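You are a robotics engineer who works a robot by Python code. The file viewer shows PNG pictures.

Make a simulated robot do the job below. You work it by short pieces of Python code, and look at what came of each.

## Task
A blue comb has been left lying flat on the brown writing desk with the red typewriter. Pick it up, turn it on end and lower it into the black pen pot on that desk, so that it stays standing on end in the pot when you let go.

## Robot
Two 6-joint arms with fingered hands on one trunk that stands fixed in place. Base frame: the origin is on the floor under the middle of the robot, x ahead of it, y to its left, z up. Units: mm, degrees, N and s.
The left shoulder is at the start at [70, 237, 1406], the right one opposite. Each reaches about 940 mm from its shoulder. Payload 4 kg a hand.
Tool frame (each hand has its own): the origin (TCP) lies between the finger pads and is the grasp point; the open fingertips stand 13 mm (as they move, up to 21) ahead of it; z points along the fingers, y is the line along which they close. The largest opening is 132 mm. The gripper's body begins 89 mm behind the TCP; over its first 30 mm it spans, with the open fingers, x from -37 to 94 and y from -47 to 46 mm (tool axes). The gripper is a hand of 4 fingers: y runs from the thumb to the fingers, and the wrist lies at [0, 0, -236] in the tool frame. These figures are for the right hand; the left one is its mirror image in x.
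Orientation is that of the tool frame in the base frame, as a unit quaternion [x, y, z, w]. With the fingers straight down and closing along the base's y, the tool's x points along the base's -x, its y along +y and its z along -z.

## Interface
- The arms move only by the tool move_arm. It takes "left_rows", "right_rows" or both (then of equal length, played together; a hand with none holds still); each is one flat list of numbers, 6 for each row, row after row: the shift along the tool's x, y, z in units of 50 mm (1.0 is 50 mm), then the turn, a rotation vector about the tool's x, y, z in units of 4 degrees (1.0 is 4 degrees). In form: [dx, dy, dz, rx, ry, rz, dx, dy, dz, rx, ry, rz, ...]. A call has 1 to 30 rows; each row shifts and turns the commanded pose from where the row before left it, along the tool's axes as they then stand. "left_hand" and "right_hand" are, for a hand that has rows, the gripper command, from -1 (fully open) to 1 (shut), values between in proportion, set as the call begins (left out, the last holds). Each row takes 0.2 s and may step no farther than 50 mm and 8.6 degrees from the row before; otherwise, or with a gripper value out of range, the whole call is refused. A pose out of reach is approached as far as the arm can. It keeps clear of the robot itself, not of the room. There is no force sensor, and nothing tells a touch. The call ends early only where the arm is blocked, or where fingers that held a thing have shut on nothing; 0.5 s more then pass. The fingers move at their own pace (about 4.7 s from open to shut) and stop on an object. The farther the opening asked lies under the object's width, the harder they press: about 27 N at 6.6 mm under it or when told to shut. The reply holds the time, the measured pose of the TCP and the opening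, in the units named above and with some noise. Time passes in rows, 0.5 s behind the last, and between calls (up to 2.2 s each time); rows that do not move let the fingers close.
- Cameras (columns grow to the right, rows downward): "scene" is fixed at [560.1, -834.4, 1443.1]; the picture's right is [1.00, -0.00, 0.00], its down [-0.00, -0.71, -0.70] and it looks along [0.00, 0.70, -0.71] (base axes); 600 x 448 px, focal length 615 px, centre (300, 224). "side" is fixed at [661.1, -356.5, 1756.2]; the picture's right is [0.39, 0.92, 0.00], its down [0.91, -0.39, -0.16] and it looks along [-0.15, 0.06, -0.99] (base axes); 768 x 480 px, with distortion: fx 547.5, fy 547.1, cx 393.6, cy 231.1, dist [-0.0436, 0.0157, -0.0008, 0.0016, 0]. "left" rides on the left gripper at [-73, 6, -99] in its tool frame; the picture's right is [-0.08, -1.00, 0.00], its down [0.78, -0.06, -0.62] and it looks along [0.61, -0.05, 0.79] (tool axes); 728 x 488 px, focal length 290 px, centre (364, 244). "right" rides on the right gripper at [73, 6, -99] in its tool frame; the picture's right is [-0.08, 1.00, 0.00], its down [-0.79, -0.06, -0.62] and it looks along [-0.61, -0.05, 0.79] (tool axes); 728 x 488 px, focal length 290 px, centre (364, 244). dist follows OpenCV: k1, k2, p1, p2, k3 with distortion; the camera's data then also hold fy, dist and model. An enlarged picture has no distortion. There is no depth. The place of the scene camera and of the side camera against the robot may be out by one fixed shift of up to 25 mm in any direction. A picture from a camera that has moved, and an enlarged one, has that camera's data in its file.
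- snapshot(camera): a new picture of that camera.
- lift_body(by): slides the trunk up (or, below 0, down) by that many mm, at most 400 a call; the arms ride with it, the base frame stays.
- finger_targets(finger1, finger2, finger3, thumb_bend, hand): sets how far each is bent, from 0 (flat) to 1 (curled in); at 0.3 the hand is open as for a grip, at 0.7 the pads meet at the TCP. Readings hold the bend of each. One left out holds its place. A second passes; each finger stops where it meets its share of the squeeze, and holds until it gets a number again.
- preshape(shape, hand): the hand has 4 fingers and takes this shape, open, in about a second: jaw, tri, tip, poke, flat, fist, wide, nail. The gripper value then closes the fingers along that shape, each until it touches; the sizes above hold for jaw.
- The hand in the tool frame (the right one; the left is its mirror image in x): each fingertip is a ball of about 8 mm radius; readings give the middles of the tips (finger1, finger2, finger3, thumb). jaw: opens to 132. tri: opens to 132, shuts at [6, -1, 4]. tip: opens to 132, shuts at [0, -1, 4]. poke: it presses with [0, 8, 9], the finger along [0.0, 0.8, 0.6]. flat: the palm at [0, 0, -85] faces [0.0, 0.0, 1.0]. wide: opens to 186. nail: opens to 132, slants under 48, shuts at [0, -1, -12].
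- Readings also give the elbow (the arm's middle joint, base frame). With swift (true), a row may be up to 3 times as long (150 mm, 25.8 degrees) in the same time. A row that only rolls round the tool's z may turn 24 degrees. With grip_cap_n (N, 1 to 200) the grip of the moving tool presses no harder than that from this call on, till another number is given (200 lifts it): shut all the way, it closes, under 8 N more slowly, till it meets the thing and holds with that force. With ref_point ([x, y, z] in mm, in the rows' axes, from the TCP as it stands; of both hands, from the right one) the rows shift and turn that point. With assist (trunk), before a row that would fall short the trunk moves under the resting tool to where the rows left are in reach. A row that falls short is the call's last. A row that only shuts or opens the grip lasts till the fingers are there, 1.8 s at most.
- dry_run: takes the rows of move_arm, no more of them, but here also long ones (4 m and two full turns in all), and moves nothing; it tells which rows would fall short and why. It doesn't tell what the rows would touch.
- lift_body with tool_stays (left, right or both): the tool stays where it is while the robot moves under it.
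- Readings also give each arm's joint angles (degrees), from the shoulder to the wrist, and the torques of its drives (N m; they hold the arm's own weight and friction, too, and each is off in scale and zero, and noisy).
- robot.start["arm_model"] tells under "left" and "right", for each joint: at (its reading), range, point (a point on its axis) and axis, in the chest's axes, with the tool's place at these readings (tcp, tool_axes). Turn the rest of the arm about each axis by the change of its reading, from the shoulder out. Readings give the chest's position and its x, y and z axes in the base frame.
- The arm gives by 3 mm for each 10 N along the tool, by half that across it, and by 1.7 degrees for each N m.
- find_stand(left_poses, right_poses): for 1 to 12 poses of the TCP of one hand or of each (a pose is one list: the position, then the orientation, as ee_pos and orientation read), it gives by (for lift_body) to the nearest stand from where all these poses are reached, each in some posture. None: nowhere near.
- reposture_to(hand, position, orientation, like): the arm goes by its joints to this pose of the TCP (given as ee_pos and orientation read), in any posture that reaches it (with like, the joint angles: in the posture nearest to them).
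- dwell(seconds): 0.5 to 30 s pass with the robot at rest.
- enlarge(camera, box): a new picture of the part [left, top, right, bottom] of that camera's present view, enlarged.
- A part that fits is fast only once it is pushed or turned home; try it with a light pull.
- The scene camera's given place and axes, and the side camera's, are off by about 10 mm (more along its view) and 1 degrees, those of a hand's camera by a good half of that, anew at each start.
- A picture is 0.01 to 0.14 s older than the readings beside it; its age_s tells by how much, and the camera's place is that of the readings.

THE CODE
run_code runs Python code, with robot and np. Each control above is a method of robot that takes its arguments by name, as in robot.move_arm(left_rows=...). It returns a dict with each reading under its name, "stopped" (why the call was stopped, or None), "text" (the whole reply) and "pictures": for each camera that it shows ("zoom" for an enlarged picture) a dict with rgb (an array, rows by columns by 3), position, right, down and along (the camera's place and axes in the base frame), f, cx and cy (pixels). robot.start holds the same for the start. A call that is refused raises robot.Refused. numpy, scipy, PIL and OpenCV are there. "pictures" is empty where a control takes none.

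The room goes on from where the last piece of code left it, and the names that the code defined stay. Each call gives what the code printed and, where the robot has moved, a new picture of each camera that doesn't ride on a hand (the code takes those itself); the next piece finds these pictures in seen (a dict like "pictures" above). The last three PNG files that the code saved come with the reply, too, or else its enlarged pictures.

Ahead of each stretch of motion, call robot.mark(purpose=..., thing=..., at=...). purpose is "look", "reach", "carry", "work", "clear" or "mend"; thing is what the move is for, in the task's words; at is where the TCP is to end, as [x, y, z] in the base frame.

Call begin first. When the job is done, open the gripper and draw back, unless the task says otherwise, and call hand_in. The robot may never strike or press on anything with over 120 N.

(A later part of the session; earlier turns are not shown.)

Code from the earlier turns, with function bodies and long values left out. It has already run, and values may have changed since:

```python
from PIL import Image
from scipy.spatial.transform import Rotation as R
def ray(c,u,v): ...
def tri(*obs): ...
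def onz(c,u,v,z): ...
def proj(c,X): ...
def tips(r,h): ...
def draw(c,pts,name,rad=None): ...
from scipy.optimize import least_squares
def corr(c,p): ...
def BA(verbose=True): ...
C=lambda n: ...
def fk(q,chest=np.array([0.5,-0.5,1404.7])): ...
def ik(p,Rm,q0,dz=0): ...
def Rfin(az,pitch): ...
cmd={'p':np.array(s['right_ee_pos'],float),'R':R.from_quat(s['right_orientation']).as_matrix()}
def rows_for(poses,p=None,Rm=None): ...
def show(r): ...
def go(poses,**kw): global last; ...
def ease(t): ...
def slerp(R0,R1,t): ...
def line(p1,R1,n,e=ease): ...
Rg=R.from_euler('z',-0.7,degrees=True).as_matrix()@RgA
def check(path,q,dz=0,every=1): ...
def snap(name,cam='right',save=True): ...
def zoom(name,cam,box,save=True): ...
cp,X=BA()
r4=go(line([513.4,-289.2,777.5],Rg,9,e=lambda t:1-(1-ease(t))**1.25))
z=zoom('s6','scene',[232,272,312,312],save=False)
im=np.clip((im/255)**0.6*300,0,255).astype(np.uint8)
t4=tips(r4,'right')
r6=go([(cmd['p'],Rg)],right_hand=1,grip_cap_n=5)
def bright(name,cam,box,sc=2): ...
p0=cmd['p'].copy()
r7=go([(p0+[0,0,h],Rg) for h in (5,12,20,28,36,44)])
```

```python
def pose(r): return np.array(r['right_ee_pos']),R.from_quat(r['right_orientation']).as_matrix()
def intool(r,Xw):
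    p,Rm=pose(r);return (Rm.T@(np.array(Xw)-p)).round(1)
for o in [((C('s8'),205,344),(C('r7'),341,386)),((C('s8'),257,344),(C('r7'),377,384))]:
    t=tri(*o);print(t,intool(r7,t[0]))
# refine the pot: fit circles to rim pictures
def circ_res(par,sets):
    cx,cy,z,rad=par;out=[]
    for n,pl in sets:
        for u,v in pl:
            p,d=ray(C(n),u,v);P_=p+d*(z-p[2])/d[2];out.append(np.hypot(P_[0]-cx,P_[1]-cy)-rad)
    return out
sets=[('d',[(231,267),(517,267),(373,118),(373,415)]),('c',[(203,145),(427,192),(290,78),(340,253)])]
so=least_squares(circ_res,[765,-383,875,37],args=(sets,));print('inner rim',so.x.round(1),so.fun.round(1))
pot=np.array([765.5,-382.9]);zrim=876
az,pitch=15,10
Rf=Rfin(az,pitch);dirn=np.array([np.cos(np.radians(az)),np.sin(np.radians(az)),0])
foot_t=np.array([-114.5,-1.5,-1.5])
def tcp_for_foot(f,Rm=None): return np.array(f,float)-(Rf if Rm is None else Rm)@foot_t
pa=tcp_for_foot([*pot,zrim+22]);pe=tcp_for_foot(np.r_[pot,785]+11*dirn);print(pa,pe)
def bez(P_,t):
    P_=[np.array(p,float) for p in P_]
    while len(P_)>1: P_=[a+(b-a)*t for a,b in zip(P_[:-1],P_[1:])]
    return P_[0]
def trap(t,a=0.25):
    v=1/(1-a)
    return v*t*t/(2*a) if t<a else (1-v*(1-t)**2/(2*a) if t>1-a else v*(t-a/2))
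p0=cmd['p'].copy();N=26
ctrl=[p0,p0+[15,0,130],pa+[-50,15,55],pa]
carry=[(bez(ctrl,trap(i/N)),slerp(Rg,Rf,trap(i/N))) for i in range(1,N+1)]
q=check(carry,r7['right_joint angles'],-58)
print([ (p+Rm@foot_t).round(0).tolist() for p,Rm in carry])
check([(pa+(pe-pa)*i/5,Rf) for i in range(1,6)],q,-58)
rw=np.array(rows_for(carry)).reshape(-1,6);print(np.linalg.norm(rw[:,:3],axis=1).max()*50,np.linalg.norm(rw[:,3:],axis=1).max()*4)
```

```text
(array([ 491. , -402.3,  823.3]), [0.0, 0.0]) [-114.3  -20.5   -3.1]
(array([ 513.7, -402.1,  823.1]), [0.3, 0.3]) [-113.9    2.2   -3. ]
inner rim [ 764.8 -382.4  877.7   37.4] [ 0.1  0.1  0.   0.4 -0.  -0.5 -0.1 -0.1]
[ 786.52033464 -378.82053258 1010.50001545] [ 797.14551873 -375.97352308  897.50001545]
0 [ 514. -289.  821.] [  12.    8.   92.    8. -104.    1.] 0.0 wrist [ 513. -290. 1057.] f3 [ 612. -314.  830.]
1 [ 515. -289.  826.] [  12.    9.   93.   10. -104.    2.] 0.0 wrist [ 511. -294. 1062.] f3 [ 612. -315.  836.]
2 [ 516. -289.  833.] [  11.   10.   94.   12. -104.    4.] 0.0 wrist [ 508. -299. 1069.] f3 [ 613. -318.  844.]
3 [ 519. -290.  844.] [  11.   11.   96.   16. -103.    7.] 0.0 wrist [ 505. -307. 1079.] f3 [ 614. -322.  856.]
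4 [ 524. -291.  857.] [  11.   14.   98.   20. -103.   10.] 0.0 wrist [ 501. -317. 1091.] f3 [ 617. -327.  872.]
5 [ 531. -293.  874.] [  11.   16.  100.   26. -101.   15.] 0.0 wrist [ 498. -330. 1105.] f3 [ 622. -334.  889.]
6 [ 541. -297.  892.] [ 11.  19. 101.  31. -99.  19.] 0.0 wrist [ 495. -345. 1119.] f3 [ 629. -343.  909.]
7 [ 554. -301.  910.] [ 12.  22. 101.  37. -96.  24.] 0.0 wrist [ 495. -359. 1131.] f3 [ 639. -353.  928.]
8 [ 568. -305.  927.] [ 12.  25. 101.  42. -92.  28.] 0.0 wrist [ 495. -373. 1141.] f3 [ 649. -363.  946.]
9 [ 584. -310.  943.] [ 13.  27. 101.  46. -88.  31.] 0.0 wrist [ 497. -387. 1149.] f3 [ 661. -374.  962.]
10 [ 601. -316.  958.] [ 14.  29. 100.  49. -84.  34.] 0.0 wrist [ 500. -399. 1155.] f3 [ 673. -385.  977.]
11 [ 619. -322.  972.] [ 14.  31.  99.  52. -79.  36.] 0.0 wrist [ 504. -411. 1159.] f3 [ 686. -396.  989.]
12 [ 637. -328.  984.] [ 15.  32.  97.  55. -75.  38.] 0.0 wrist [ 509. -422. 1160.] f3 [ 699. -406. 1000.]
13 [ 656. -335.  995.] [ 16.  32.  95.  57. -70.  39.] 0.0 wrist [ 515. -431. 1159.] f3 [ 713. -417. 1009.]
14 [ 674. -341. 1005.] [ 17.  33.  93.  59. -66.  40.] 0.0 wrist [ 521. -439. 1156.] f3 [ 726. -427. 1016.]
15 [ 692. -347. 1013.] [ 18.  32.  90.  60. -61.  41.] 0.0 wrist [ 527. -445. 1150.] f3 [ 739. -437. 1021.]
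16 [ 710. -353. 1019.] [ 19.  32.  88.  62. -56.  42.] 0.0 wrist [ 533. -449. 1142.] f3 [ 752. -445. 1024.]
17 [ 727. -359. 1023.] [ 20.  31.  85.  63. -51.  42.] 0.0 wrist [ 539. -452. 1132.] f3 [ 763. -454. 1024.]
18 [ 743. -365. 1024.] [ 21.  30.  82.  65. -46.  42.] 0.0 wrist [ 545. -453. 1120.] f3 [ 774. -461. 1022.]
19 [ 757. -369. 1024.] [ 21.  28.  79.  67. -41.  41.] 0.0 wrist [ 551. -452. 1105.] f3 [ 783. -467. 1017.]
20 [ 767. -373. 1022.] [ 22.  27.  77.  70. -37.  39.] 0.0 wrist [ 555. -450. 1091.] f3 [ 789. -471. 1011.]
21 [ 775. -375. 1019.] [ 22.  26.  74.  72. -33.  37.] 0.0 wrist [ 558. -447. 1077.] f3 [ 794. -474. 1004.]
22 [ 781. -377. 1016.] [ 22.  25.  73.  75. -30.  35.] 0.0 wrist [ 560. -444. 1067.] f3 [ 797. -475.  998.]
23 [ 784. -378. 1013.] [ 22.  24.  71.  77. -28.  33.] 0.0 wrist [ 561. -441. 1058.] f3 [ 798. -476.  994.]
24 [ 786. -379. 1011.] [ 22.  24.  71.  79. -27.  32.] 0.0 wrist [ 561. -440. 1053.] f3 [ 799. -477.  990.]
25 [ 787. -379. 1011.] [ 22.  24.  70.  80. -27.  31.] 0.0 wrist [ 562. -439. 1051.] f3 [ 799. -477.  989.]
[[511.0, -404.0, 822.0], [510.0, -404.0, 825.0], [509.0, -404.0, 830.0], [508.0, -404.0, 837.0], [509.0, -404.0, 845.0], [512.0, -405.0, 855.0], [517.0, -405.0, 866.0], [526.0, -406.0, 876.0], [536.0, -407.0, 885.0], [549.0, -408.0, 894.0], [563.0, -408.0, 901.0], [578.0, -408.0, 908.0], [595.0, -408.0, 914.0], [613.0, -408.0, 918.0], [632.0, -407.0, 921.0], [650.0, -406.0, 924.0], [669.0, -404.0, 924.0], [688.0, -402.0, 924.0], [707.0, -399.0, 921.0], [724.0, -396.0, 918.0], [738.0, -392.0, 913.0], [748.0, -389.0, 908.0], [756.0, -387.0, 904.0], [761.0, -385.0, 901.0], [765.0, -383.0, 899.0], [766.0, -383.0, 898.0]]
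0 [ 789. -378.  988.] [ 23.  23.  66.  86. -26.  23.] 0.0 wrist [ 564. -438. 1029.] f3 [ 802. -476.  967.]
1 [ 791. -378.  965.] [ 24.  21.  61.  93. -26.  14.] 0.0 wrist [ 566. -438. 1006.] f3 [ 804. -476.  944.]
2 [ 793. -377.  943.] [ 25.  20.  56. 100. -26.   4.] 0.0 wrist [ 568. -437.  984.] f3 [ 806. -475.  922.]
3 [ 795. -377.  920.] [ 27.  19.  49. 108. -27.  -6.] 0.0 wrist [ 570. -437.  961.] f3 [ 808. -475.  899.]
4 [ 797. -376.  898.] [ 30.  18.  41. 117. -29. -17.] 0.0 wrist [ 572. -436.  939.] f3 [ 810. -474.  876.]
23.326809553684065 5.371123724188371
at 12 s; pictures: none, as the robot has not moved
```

```python
foot_t=np.array([-114.3,-0.7,-2.5]);pot=np.array([765.2,-382.7]);zrim=877
pa=tcp_for_foot([*pot,zrim+22]);pe=tcp_for_foot(np.r_[pot,785]+11*dirn)
N=22;ctrl=[p0,p0+[15,0,130],pa+[-50,15,55],pa]
carry=[(bez(ctrl,trap(i/N)),slerp(Rg,Rf,trap(i/N))) for i in range(1,N+1)]
dr=robot.dry_run(right_rows=rows_for(carry));print(dr['text'])
if dr['text'].startswith('every row is in reach'):
    robot.mark(purpose='carry',thing='blue comb',at=[float(v) for v in pe.round(1)])
    r8=go(carry);print(pa)
    snap('r8');zoom('s9','scene',[400,190,600,380]);zoom('d9','side',[330,330,490,450])
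```

```text
every row is in reach
right fingertips at the last pose, as now bent (base frame): [[810.0, -466.0, 1035.0], [782.0, -404.0, 1014.0], [802.0, -468.0, 990.0], [768.0, -355.0, 1014.0]]
stopped None
time 17.2
right_ee_pos [786.1, -376.6, 1010.9]
right_orientation [0.759, 0.1, 0.637, -0.083]
right_finger_gap 32.2
right_bend [0.13, 0.65, 0.13, 0.47]
right_fingertips [[22.4, 90.7, -2.9], [0.4, 23.4, -9.8], [-22.6, 90.8, -3.1], [0.0, -26.7, -13.1]]
right_joint angles [22.0, 23.7, 0.0, 71.3, 78.5, -26.7, 32.4]
right_joint torques [12.13, 4.93, -0.08, 10.84, 0.38, 0.18, -0.14]
chest position [0.6, -0.1, 1346.7]
[ 786.9309844  -377.60189361 1011.12940573]
at 17 s; pictures: scene, side, r8.png, s9.png, d9.png
```

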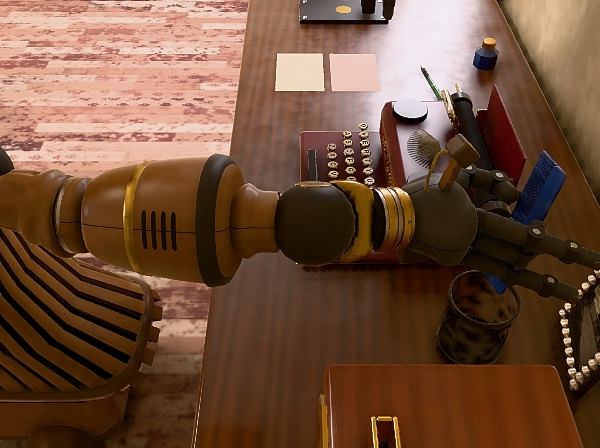

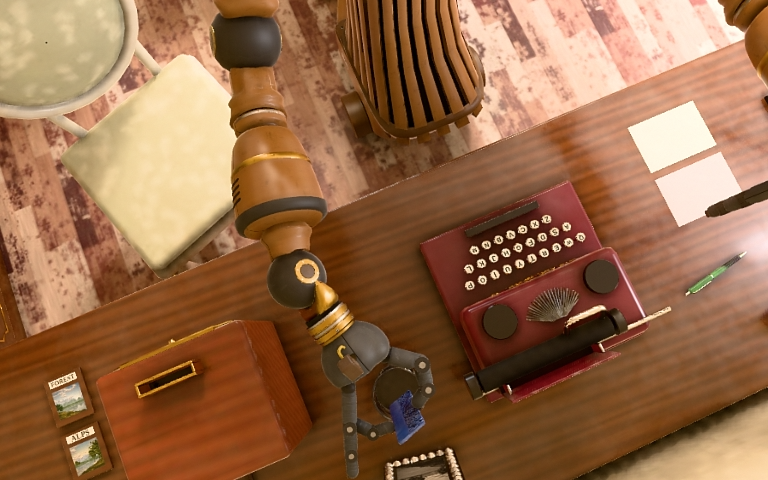

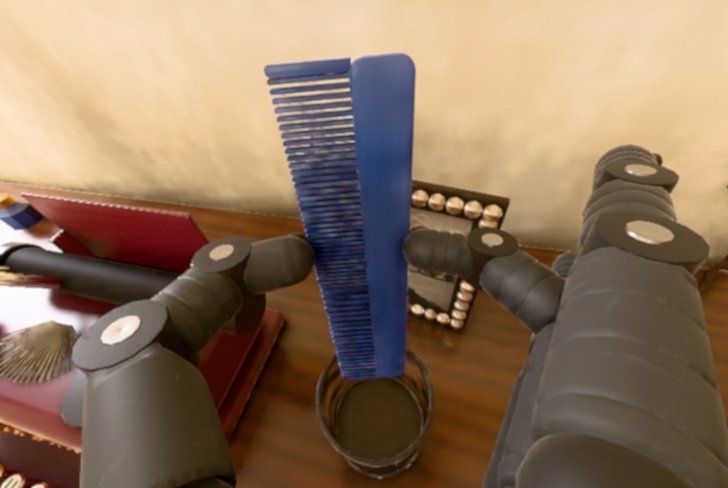

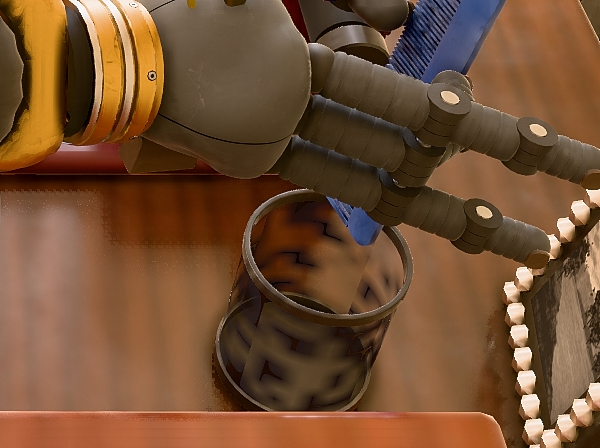

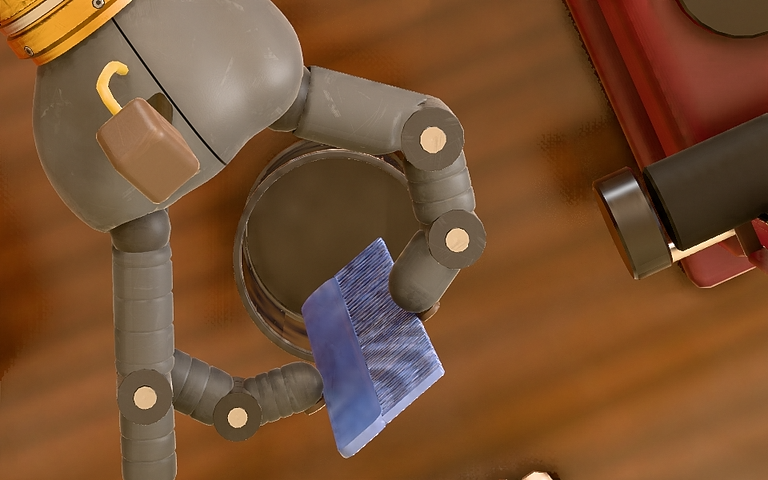

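```python
pts8={}
for k,o in {'ft':((C('d9'),381,237),(C('r8'),343,379)),'fj':((C('d9'),334,276),(C('r8'),377,377)),'tt':((C('d9'),444,372),(C('r8'),264,67)),'tj':((C('d9'),385,421),(C('r8'),351,58))}.items():
    t=tri(*o);pts8[k]=t[0];print(k,t,intool(r8,t[0]))
axv=pts8['tj']-pts8['fj'];print(np.linalg.norm(axv),axv/np.linalg.norm(axv),np.degrees(np.arccos(axv[2]/np.linalg.norm(axv))))
zoom('r8z','right',[290,335,460,488],save=False)
th=np.linspace(0,2*np.pi,25)
draw(C('r8z'),[[pot[0]+37.4*np.cos(a),pot[1]+37.4*np.sin(a),z] for a in th for z in (877,785)],'r8z')
print(onz(C('d'),239,222,785),onz(C('d'),506,222,785),onz(C('d'),372,364,785))
zoom('s10','scene',[425,260,530,370])
```

```text
ft (array([ 762.4, -363.3,  900.2]), [0.2, 0.2]) [-112.4  -19.1    0. ]
fj (array([ 767.8, -385.2,  904. ]), [0.2, 0.2]) [-108.7    3.4   -1. ]
tt (array([ 785.9, -357.2, 1073.1]), [0.3, 0.3]) [ 62.1 -18.7  -6.1]
tj (array([ 791.6, -379.2, 1073.6]), [0.1, 0.1]) [62.5  4.  -6.3]
171.36685793933427 [0.13888333 0.0350126  0.98968962] 8.234720858871686
[ 749.3 -418.   785. ] [ 779.8 -346.6  785. ] [ 801.  -398.1  785. ]
at 17 s; pictures: r8z.png, s10.png
```

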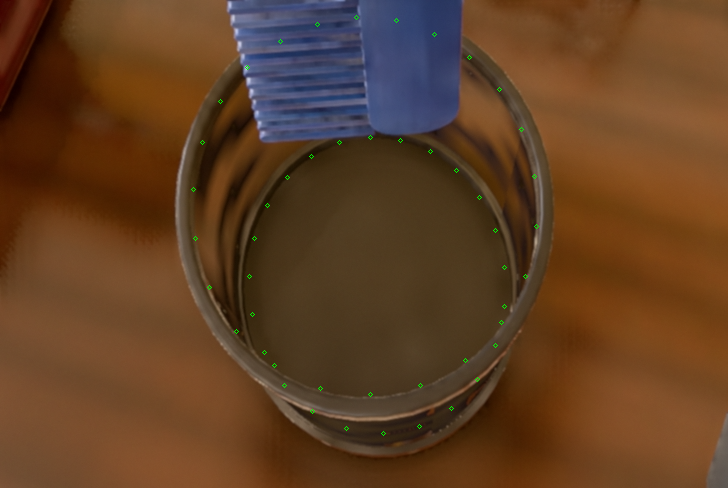

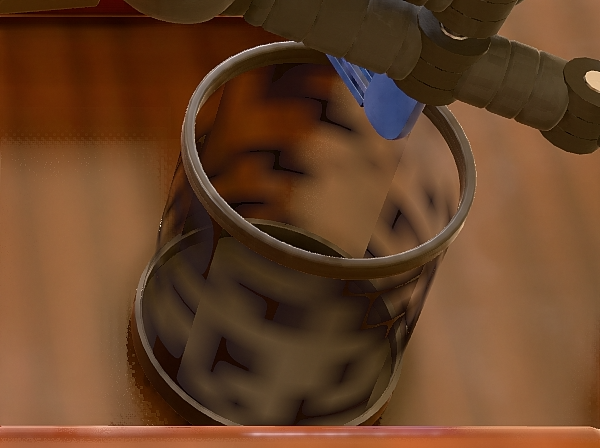

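```python
foot_t=np.array([-113,1.0,1.5])
pe=tcp_for_foot(np.r_[pot,783.5]+13.5*dirn)+(pa-np.array(r8['right_ee_pos']))*[1,1,0]*0.7
down=line(pe,Rf,11,e=lambda t:1-(1-ease(t))**1.2)
dr=robot.dry_run(right_rows=rows_for(down));print(dr['text'],pe)
if dr['text'].startswith('every row is in reach'):
    robot.mark(purpose='carry',thing='blue comb',at=[float(v) for v in pe.round(1)])
    r9=go(down)
    snap('r9');zoom('s11','scene',[410,210,570,375]);zoom('r9z','right',[275,230,465,460])
```

```text
every row is in reach
right fingertips at the last pose, as now bent (base frame): [[820.0, -462.0, 919.0], [792.0, -400.0, 898.0], [812.0, -464.0, 874.0], [776.0, -351.0, 898.0]] [ 796.08962415 -374.24506262  895.04374836]
stopped None
time 19.7
right_ee_pos [795.6, -375.1, 896.4]
right_orientation [0.76, 0.1, 0.637, -0.082]
right_finger_gap 32.2
right_bend [0.13, 0.65, 0.13, 0.47]
right_fingertips [[22.4, 90.7, -2.9], [0.4, 23.4, -9.8], [-22.6, 90.8, -3.1], [0.0, -26.7, -13.1]]
right_joint angles [28.8, 18.2, 0.0, 42.9, 116.0, -28.7, -16.2]
right_joint torques [13.89, 3.61, -0.19, 9.89, 0.67, -0.46, -0.17]
chest position [0.6, 0.0, 1346.6]
at 20 s; pictures: scene, side, r9.png, s11.png, r9z.png
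```

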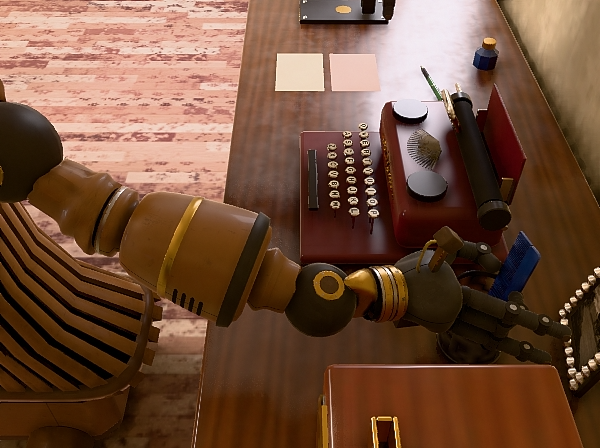

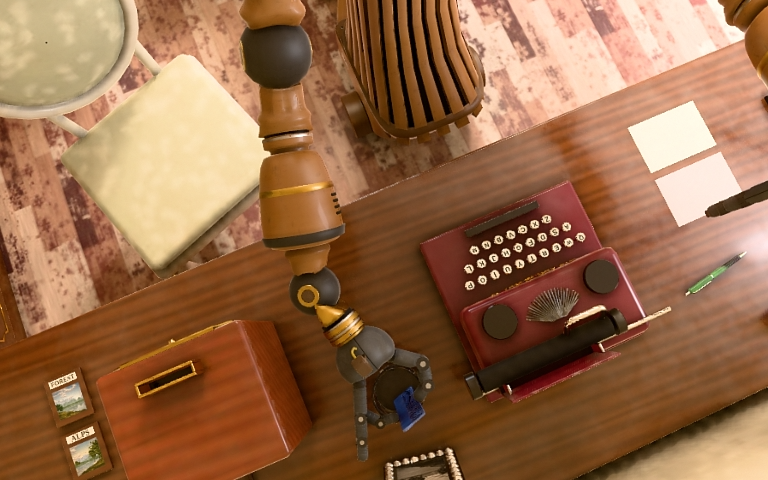

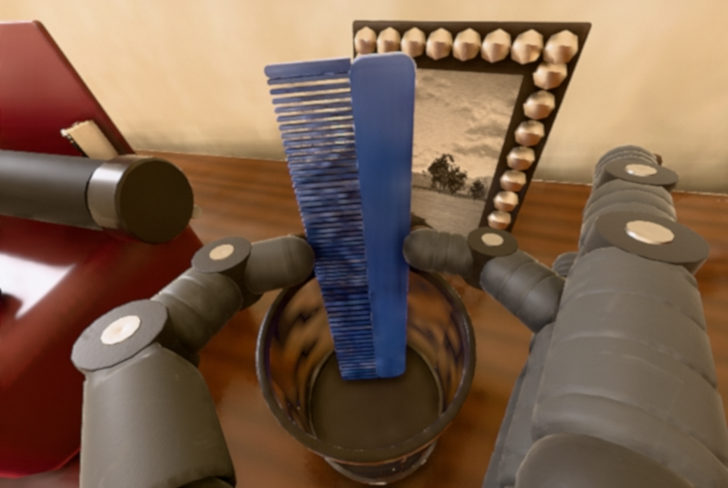

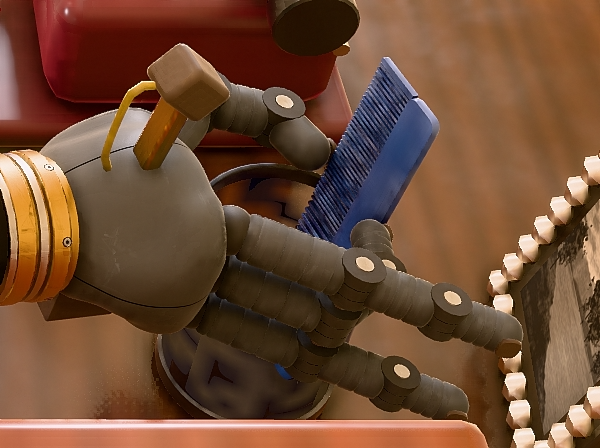

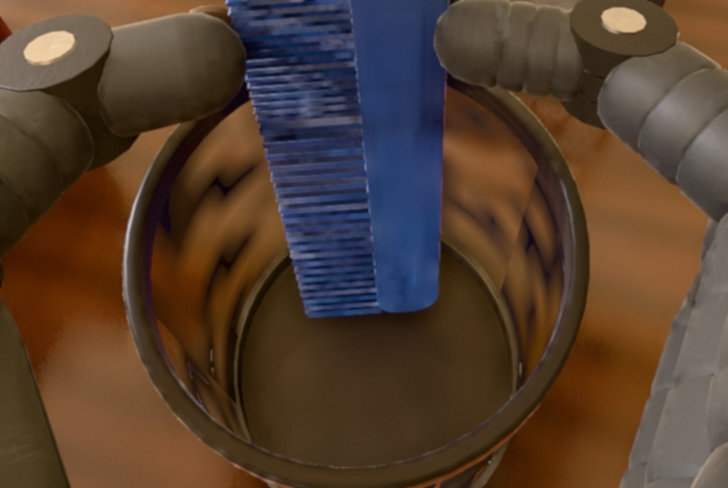

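```python
robot.mark(purpose='carry',thing='blue comb',at=[796,-374.5,893])
r10=go([(cmd['p']+[0,0,-2.3],Rf)])
snap('r10',save=False)
pr=np.array([690,-375,965.])
robot.mark(purpose='clear',thing='blue comb',at=[float(v) for v in pr])
r11=go([(cmd['p'],Rf)],right_hand=1-2*49/132)
snap('r11');zoom('s12','scene',[410,210,570,375]);zoom('d12','side',[330,330,490,450])
```

```text
stopped None
time 20.1
right_ee_pos [795.1, -373.4, 894.3]
right_orientation [0.759, 0.1, 0.638, -0.082]
right_finger_gap 32.2
right_bend [0.13, 0.65, 0.13, 0.47]
right_fingertips [[22.4, 90.7, -2.9], [0.4, 23.4, -9.8], [-22.6, 90.8, -3.1], [0.0, -26.7, -13.1]]
right_joint angles [29.3, 18.1, 0.0, 41.8, 116.8, -28.9, -17.3]
right_joint torques [12.26, 3.35, -0.2, 8.55, 0.43, -0.32, -0.18]
chest position [0.2, 0.2, 1346.7]
stopped None
time 21.3
right_ee_pos [795.3, -374.0, 893.4]
right_orientation [0.759, 0.1, 0.638, -0.083]
right_finger_gap 48.8
right_bend [0.03, 0.59, 0.03, 0.42]
right_fingertips [[22.8, 101.0, -10.5], [-0.4, 32.1, -9.8], [-22.7, 100.1, -10.6], [0.0, -34.2, -11.6]]
right_joint angles [29.2, 18.1, 0.0, 41.8, 116.8, -28.9, -17.3]
right_joint torques [13.44, 3.7, -0.26, 9.87, 0.53, -0.41, -0.16]
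chest position [0.5, -0.1, 1346.7]
at 21 s; pictures: scene, side, r11.png, s12.png, d12.png
```

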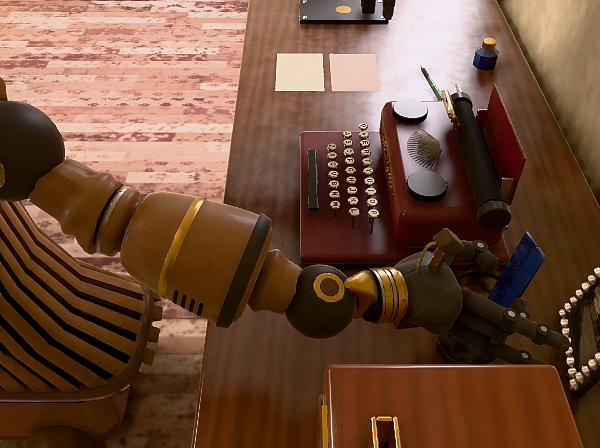

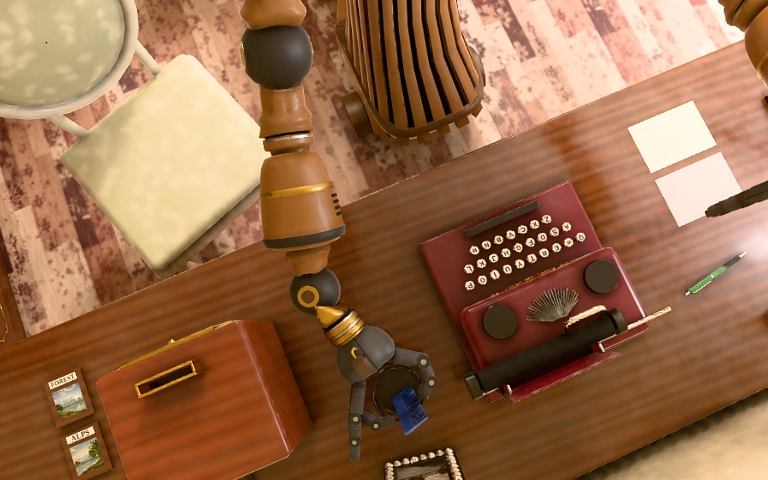

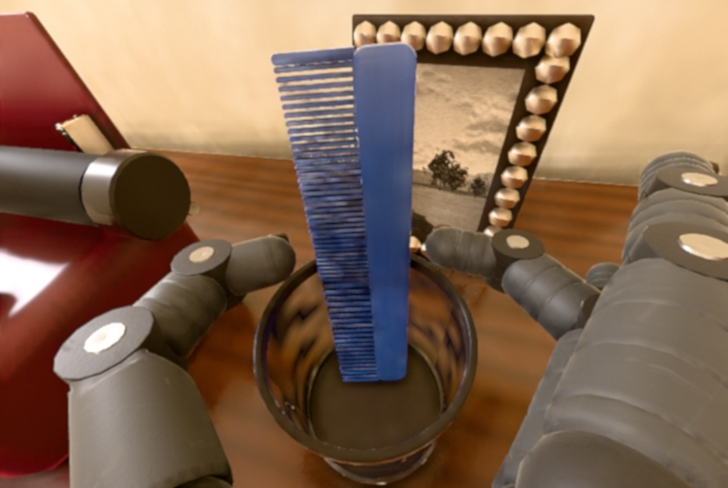

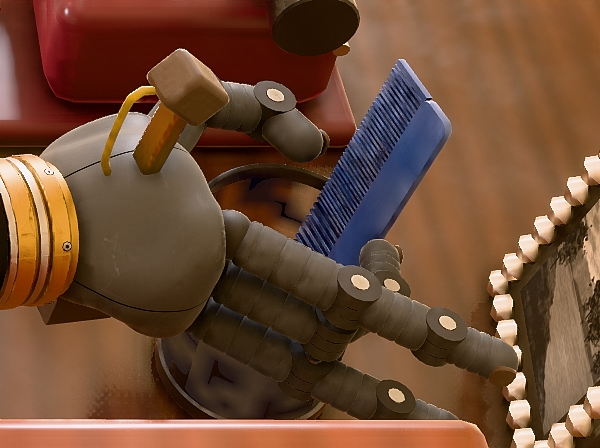

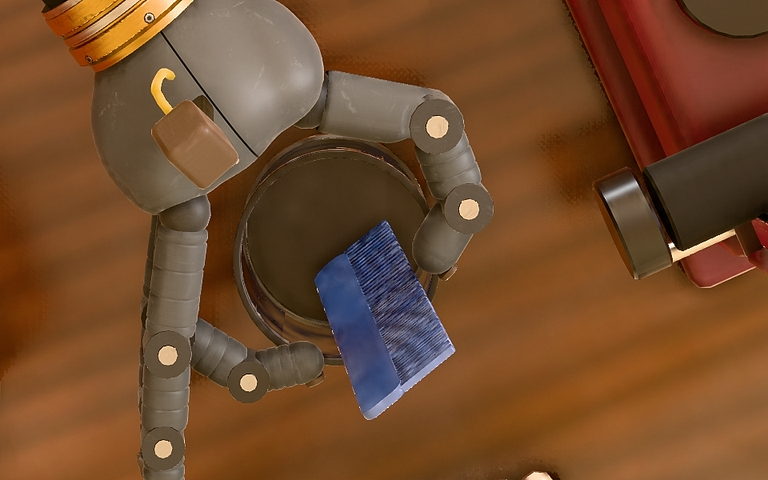

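```python
p0=cmd['p'].copy();pr=np.array([675,-378,980.]);N=12
back=[(bez([p0,p0-55*dirn+[0,0,35],pr],trap(i/N)),Rf) for i in range(1,N+1)]
check(back,r11['right_joint angles'],-58,every=2)
dr=robot.dry_run(right_rows=rows_for(back));print(dr['text'])
if dr['text'].startswith('every row is in reach'):
    robot.mark(purpose='clear',thing='blue comb',at=[float(v) for v in pr])
    r12=go(back,right_hand=-1)
    snap('r12');zoom('s13','scene',[410,210,570,375]);zoom('d13','side',[330,330,490,450])
```

```text
0 [ 794. -375.  894.] [ 29.  18.  42. 117. -29. -18.] 0.0 wrist [ 569. -435.  935.] f3 [ 807. -473.  873.]
2 [ 778. -378.  905.] [ 24.  20.  51. 112. -27.  -9.] 0.0 wrist [ 553. -438.  946.] f3 [ 791. -476.  884.]
4 [ 753. -382.  923.] [ 18.  22.  62. 105. -25.   3.] 0.0 wrist [ 528. -442.  964.] f3 [ 765. -480.  901.]
6 [ 726. -382.  942.] [ 12.  25.  73.  98. -23.  14.] 0.0 wrist [ 501. -443.  983.] f3 [ 739. -480.  921.]
8 [ 697. -381.  963.] [  6.  28.  83.  90. -21.  26.] 0.0 wrist [ 472. -441. 1004.] f3 [ 710. -479.  942.]
10 [ 678. -378.  978.] [  2.  31.  89.  85. -19.  35.] 0.0 wrist [ 453. -438. 1019.] f3 [ 690. -476.  957.]
11 [ 675. -378.  980.] [  1.  31.  90.  84. -19.  36.] 0.0 wrist [ 450. -438. 1021.] f3 [ 688. -476.  959.]
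every row is in reach
right fingertips at the last pose, as now bent (base frame): [[694.0, -478.0, 1006.0], [673.0, -412.0, 983.0], [686.0, -480.0, 960.0], [654.0, -348.0, 983.0]]
stopped None
time 24.2
right_ee_pos [674.9, -377.3, 979.4]
right_orientation [0.759, 0.1, 0.638, -0.083]
right_finger_gap 131.2
right_bend [0.01, 0.3, 0.01, 0.3]
right_fingertips [[23.1, 102.3, -13.0], [0.2, 73.8, 4.7], [-23.0, 102.3, -11.3], [0.3, -76.1, 3.2]]
right_joint angles [1.1, 31.1, 0.0, 90.3, 82.9, -18.5, 36.9]
right_joint torques [8.62, 6.36, -0.13, 9.63, 0.25, 0.23, -0.12]
chest position [0.5, -0.1, 1346.7]
at 24 s; pictures: scene, side, r12.png, s13.png, d13.png
```

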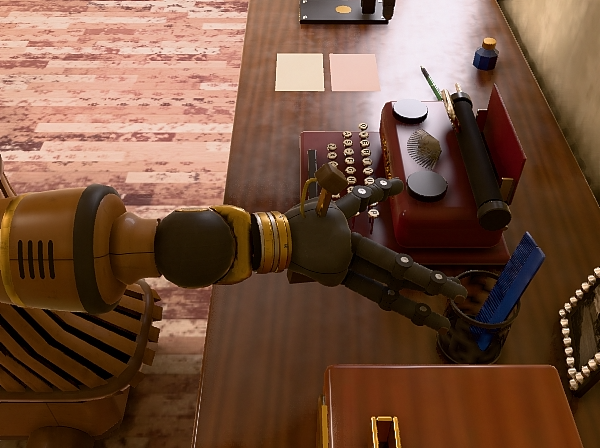

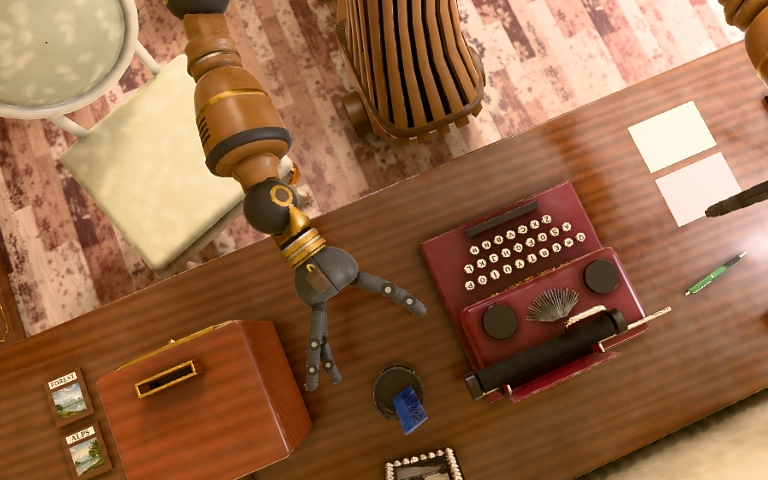

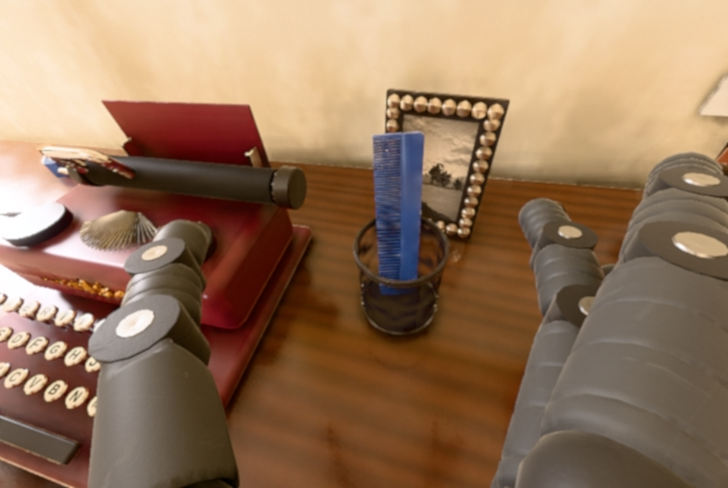

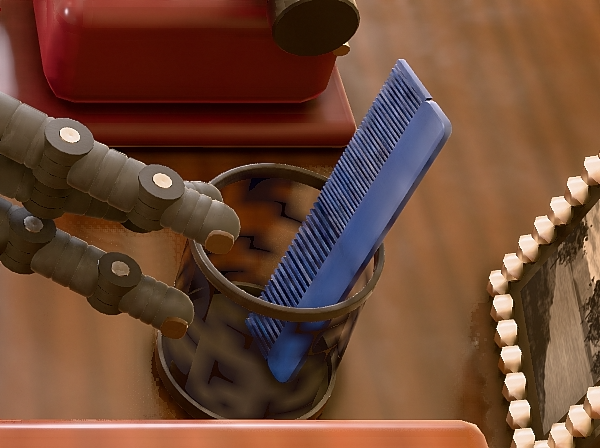

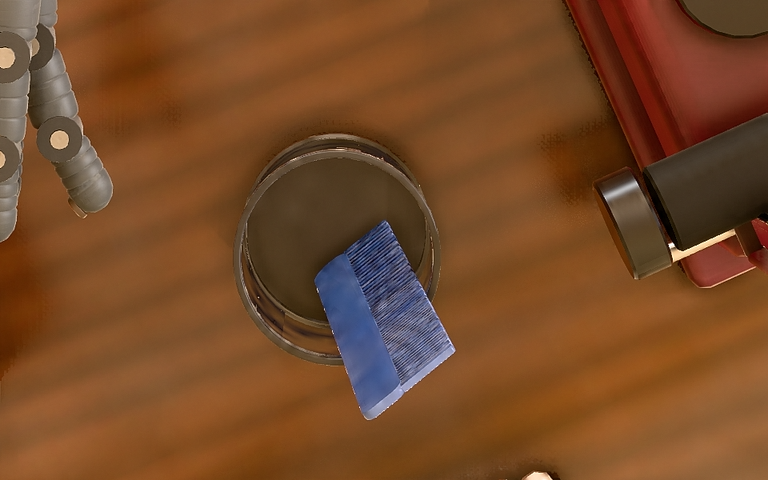

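```python
ft=tri((C('d13'),386,220),(C('s13'),246,321));tt=tri((C('d13'),455,350),(C('s13'),401,59))
v=tt[0]-ft[0];print(ft,tt,np.linalg.norm(v),'lean',np.degrees(np.arccos(v[2]/np.linalg.norm(v))))
print('pot',onz(C('d13'),337,256,877),pot)
```

```text
(array([ 769.9, -361.3,  786. ]), [0.1, 0.1]) (array([ 801.3, -352.9,  956.8]), [0.3, 0.3]) 173.86535019951498 lean 10.77485177069564
pot [ 764.8 -382.7  877. ] [ 765.2 -382.7]
at 24 s; pictures: none, as the robot has not moved
```

Request:
hand_in()

```text
Handed in.
```

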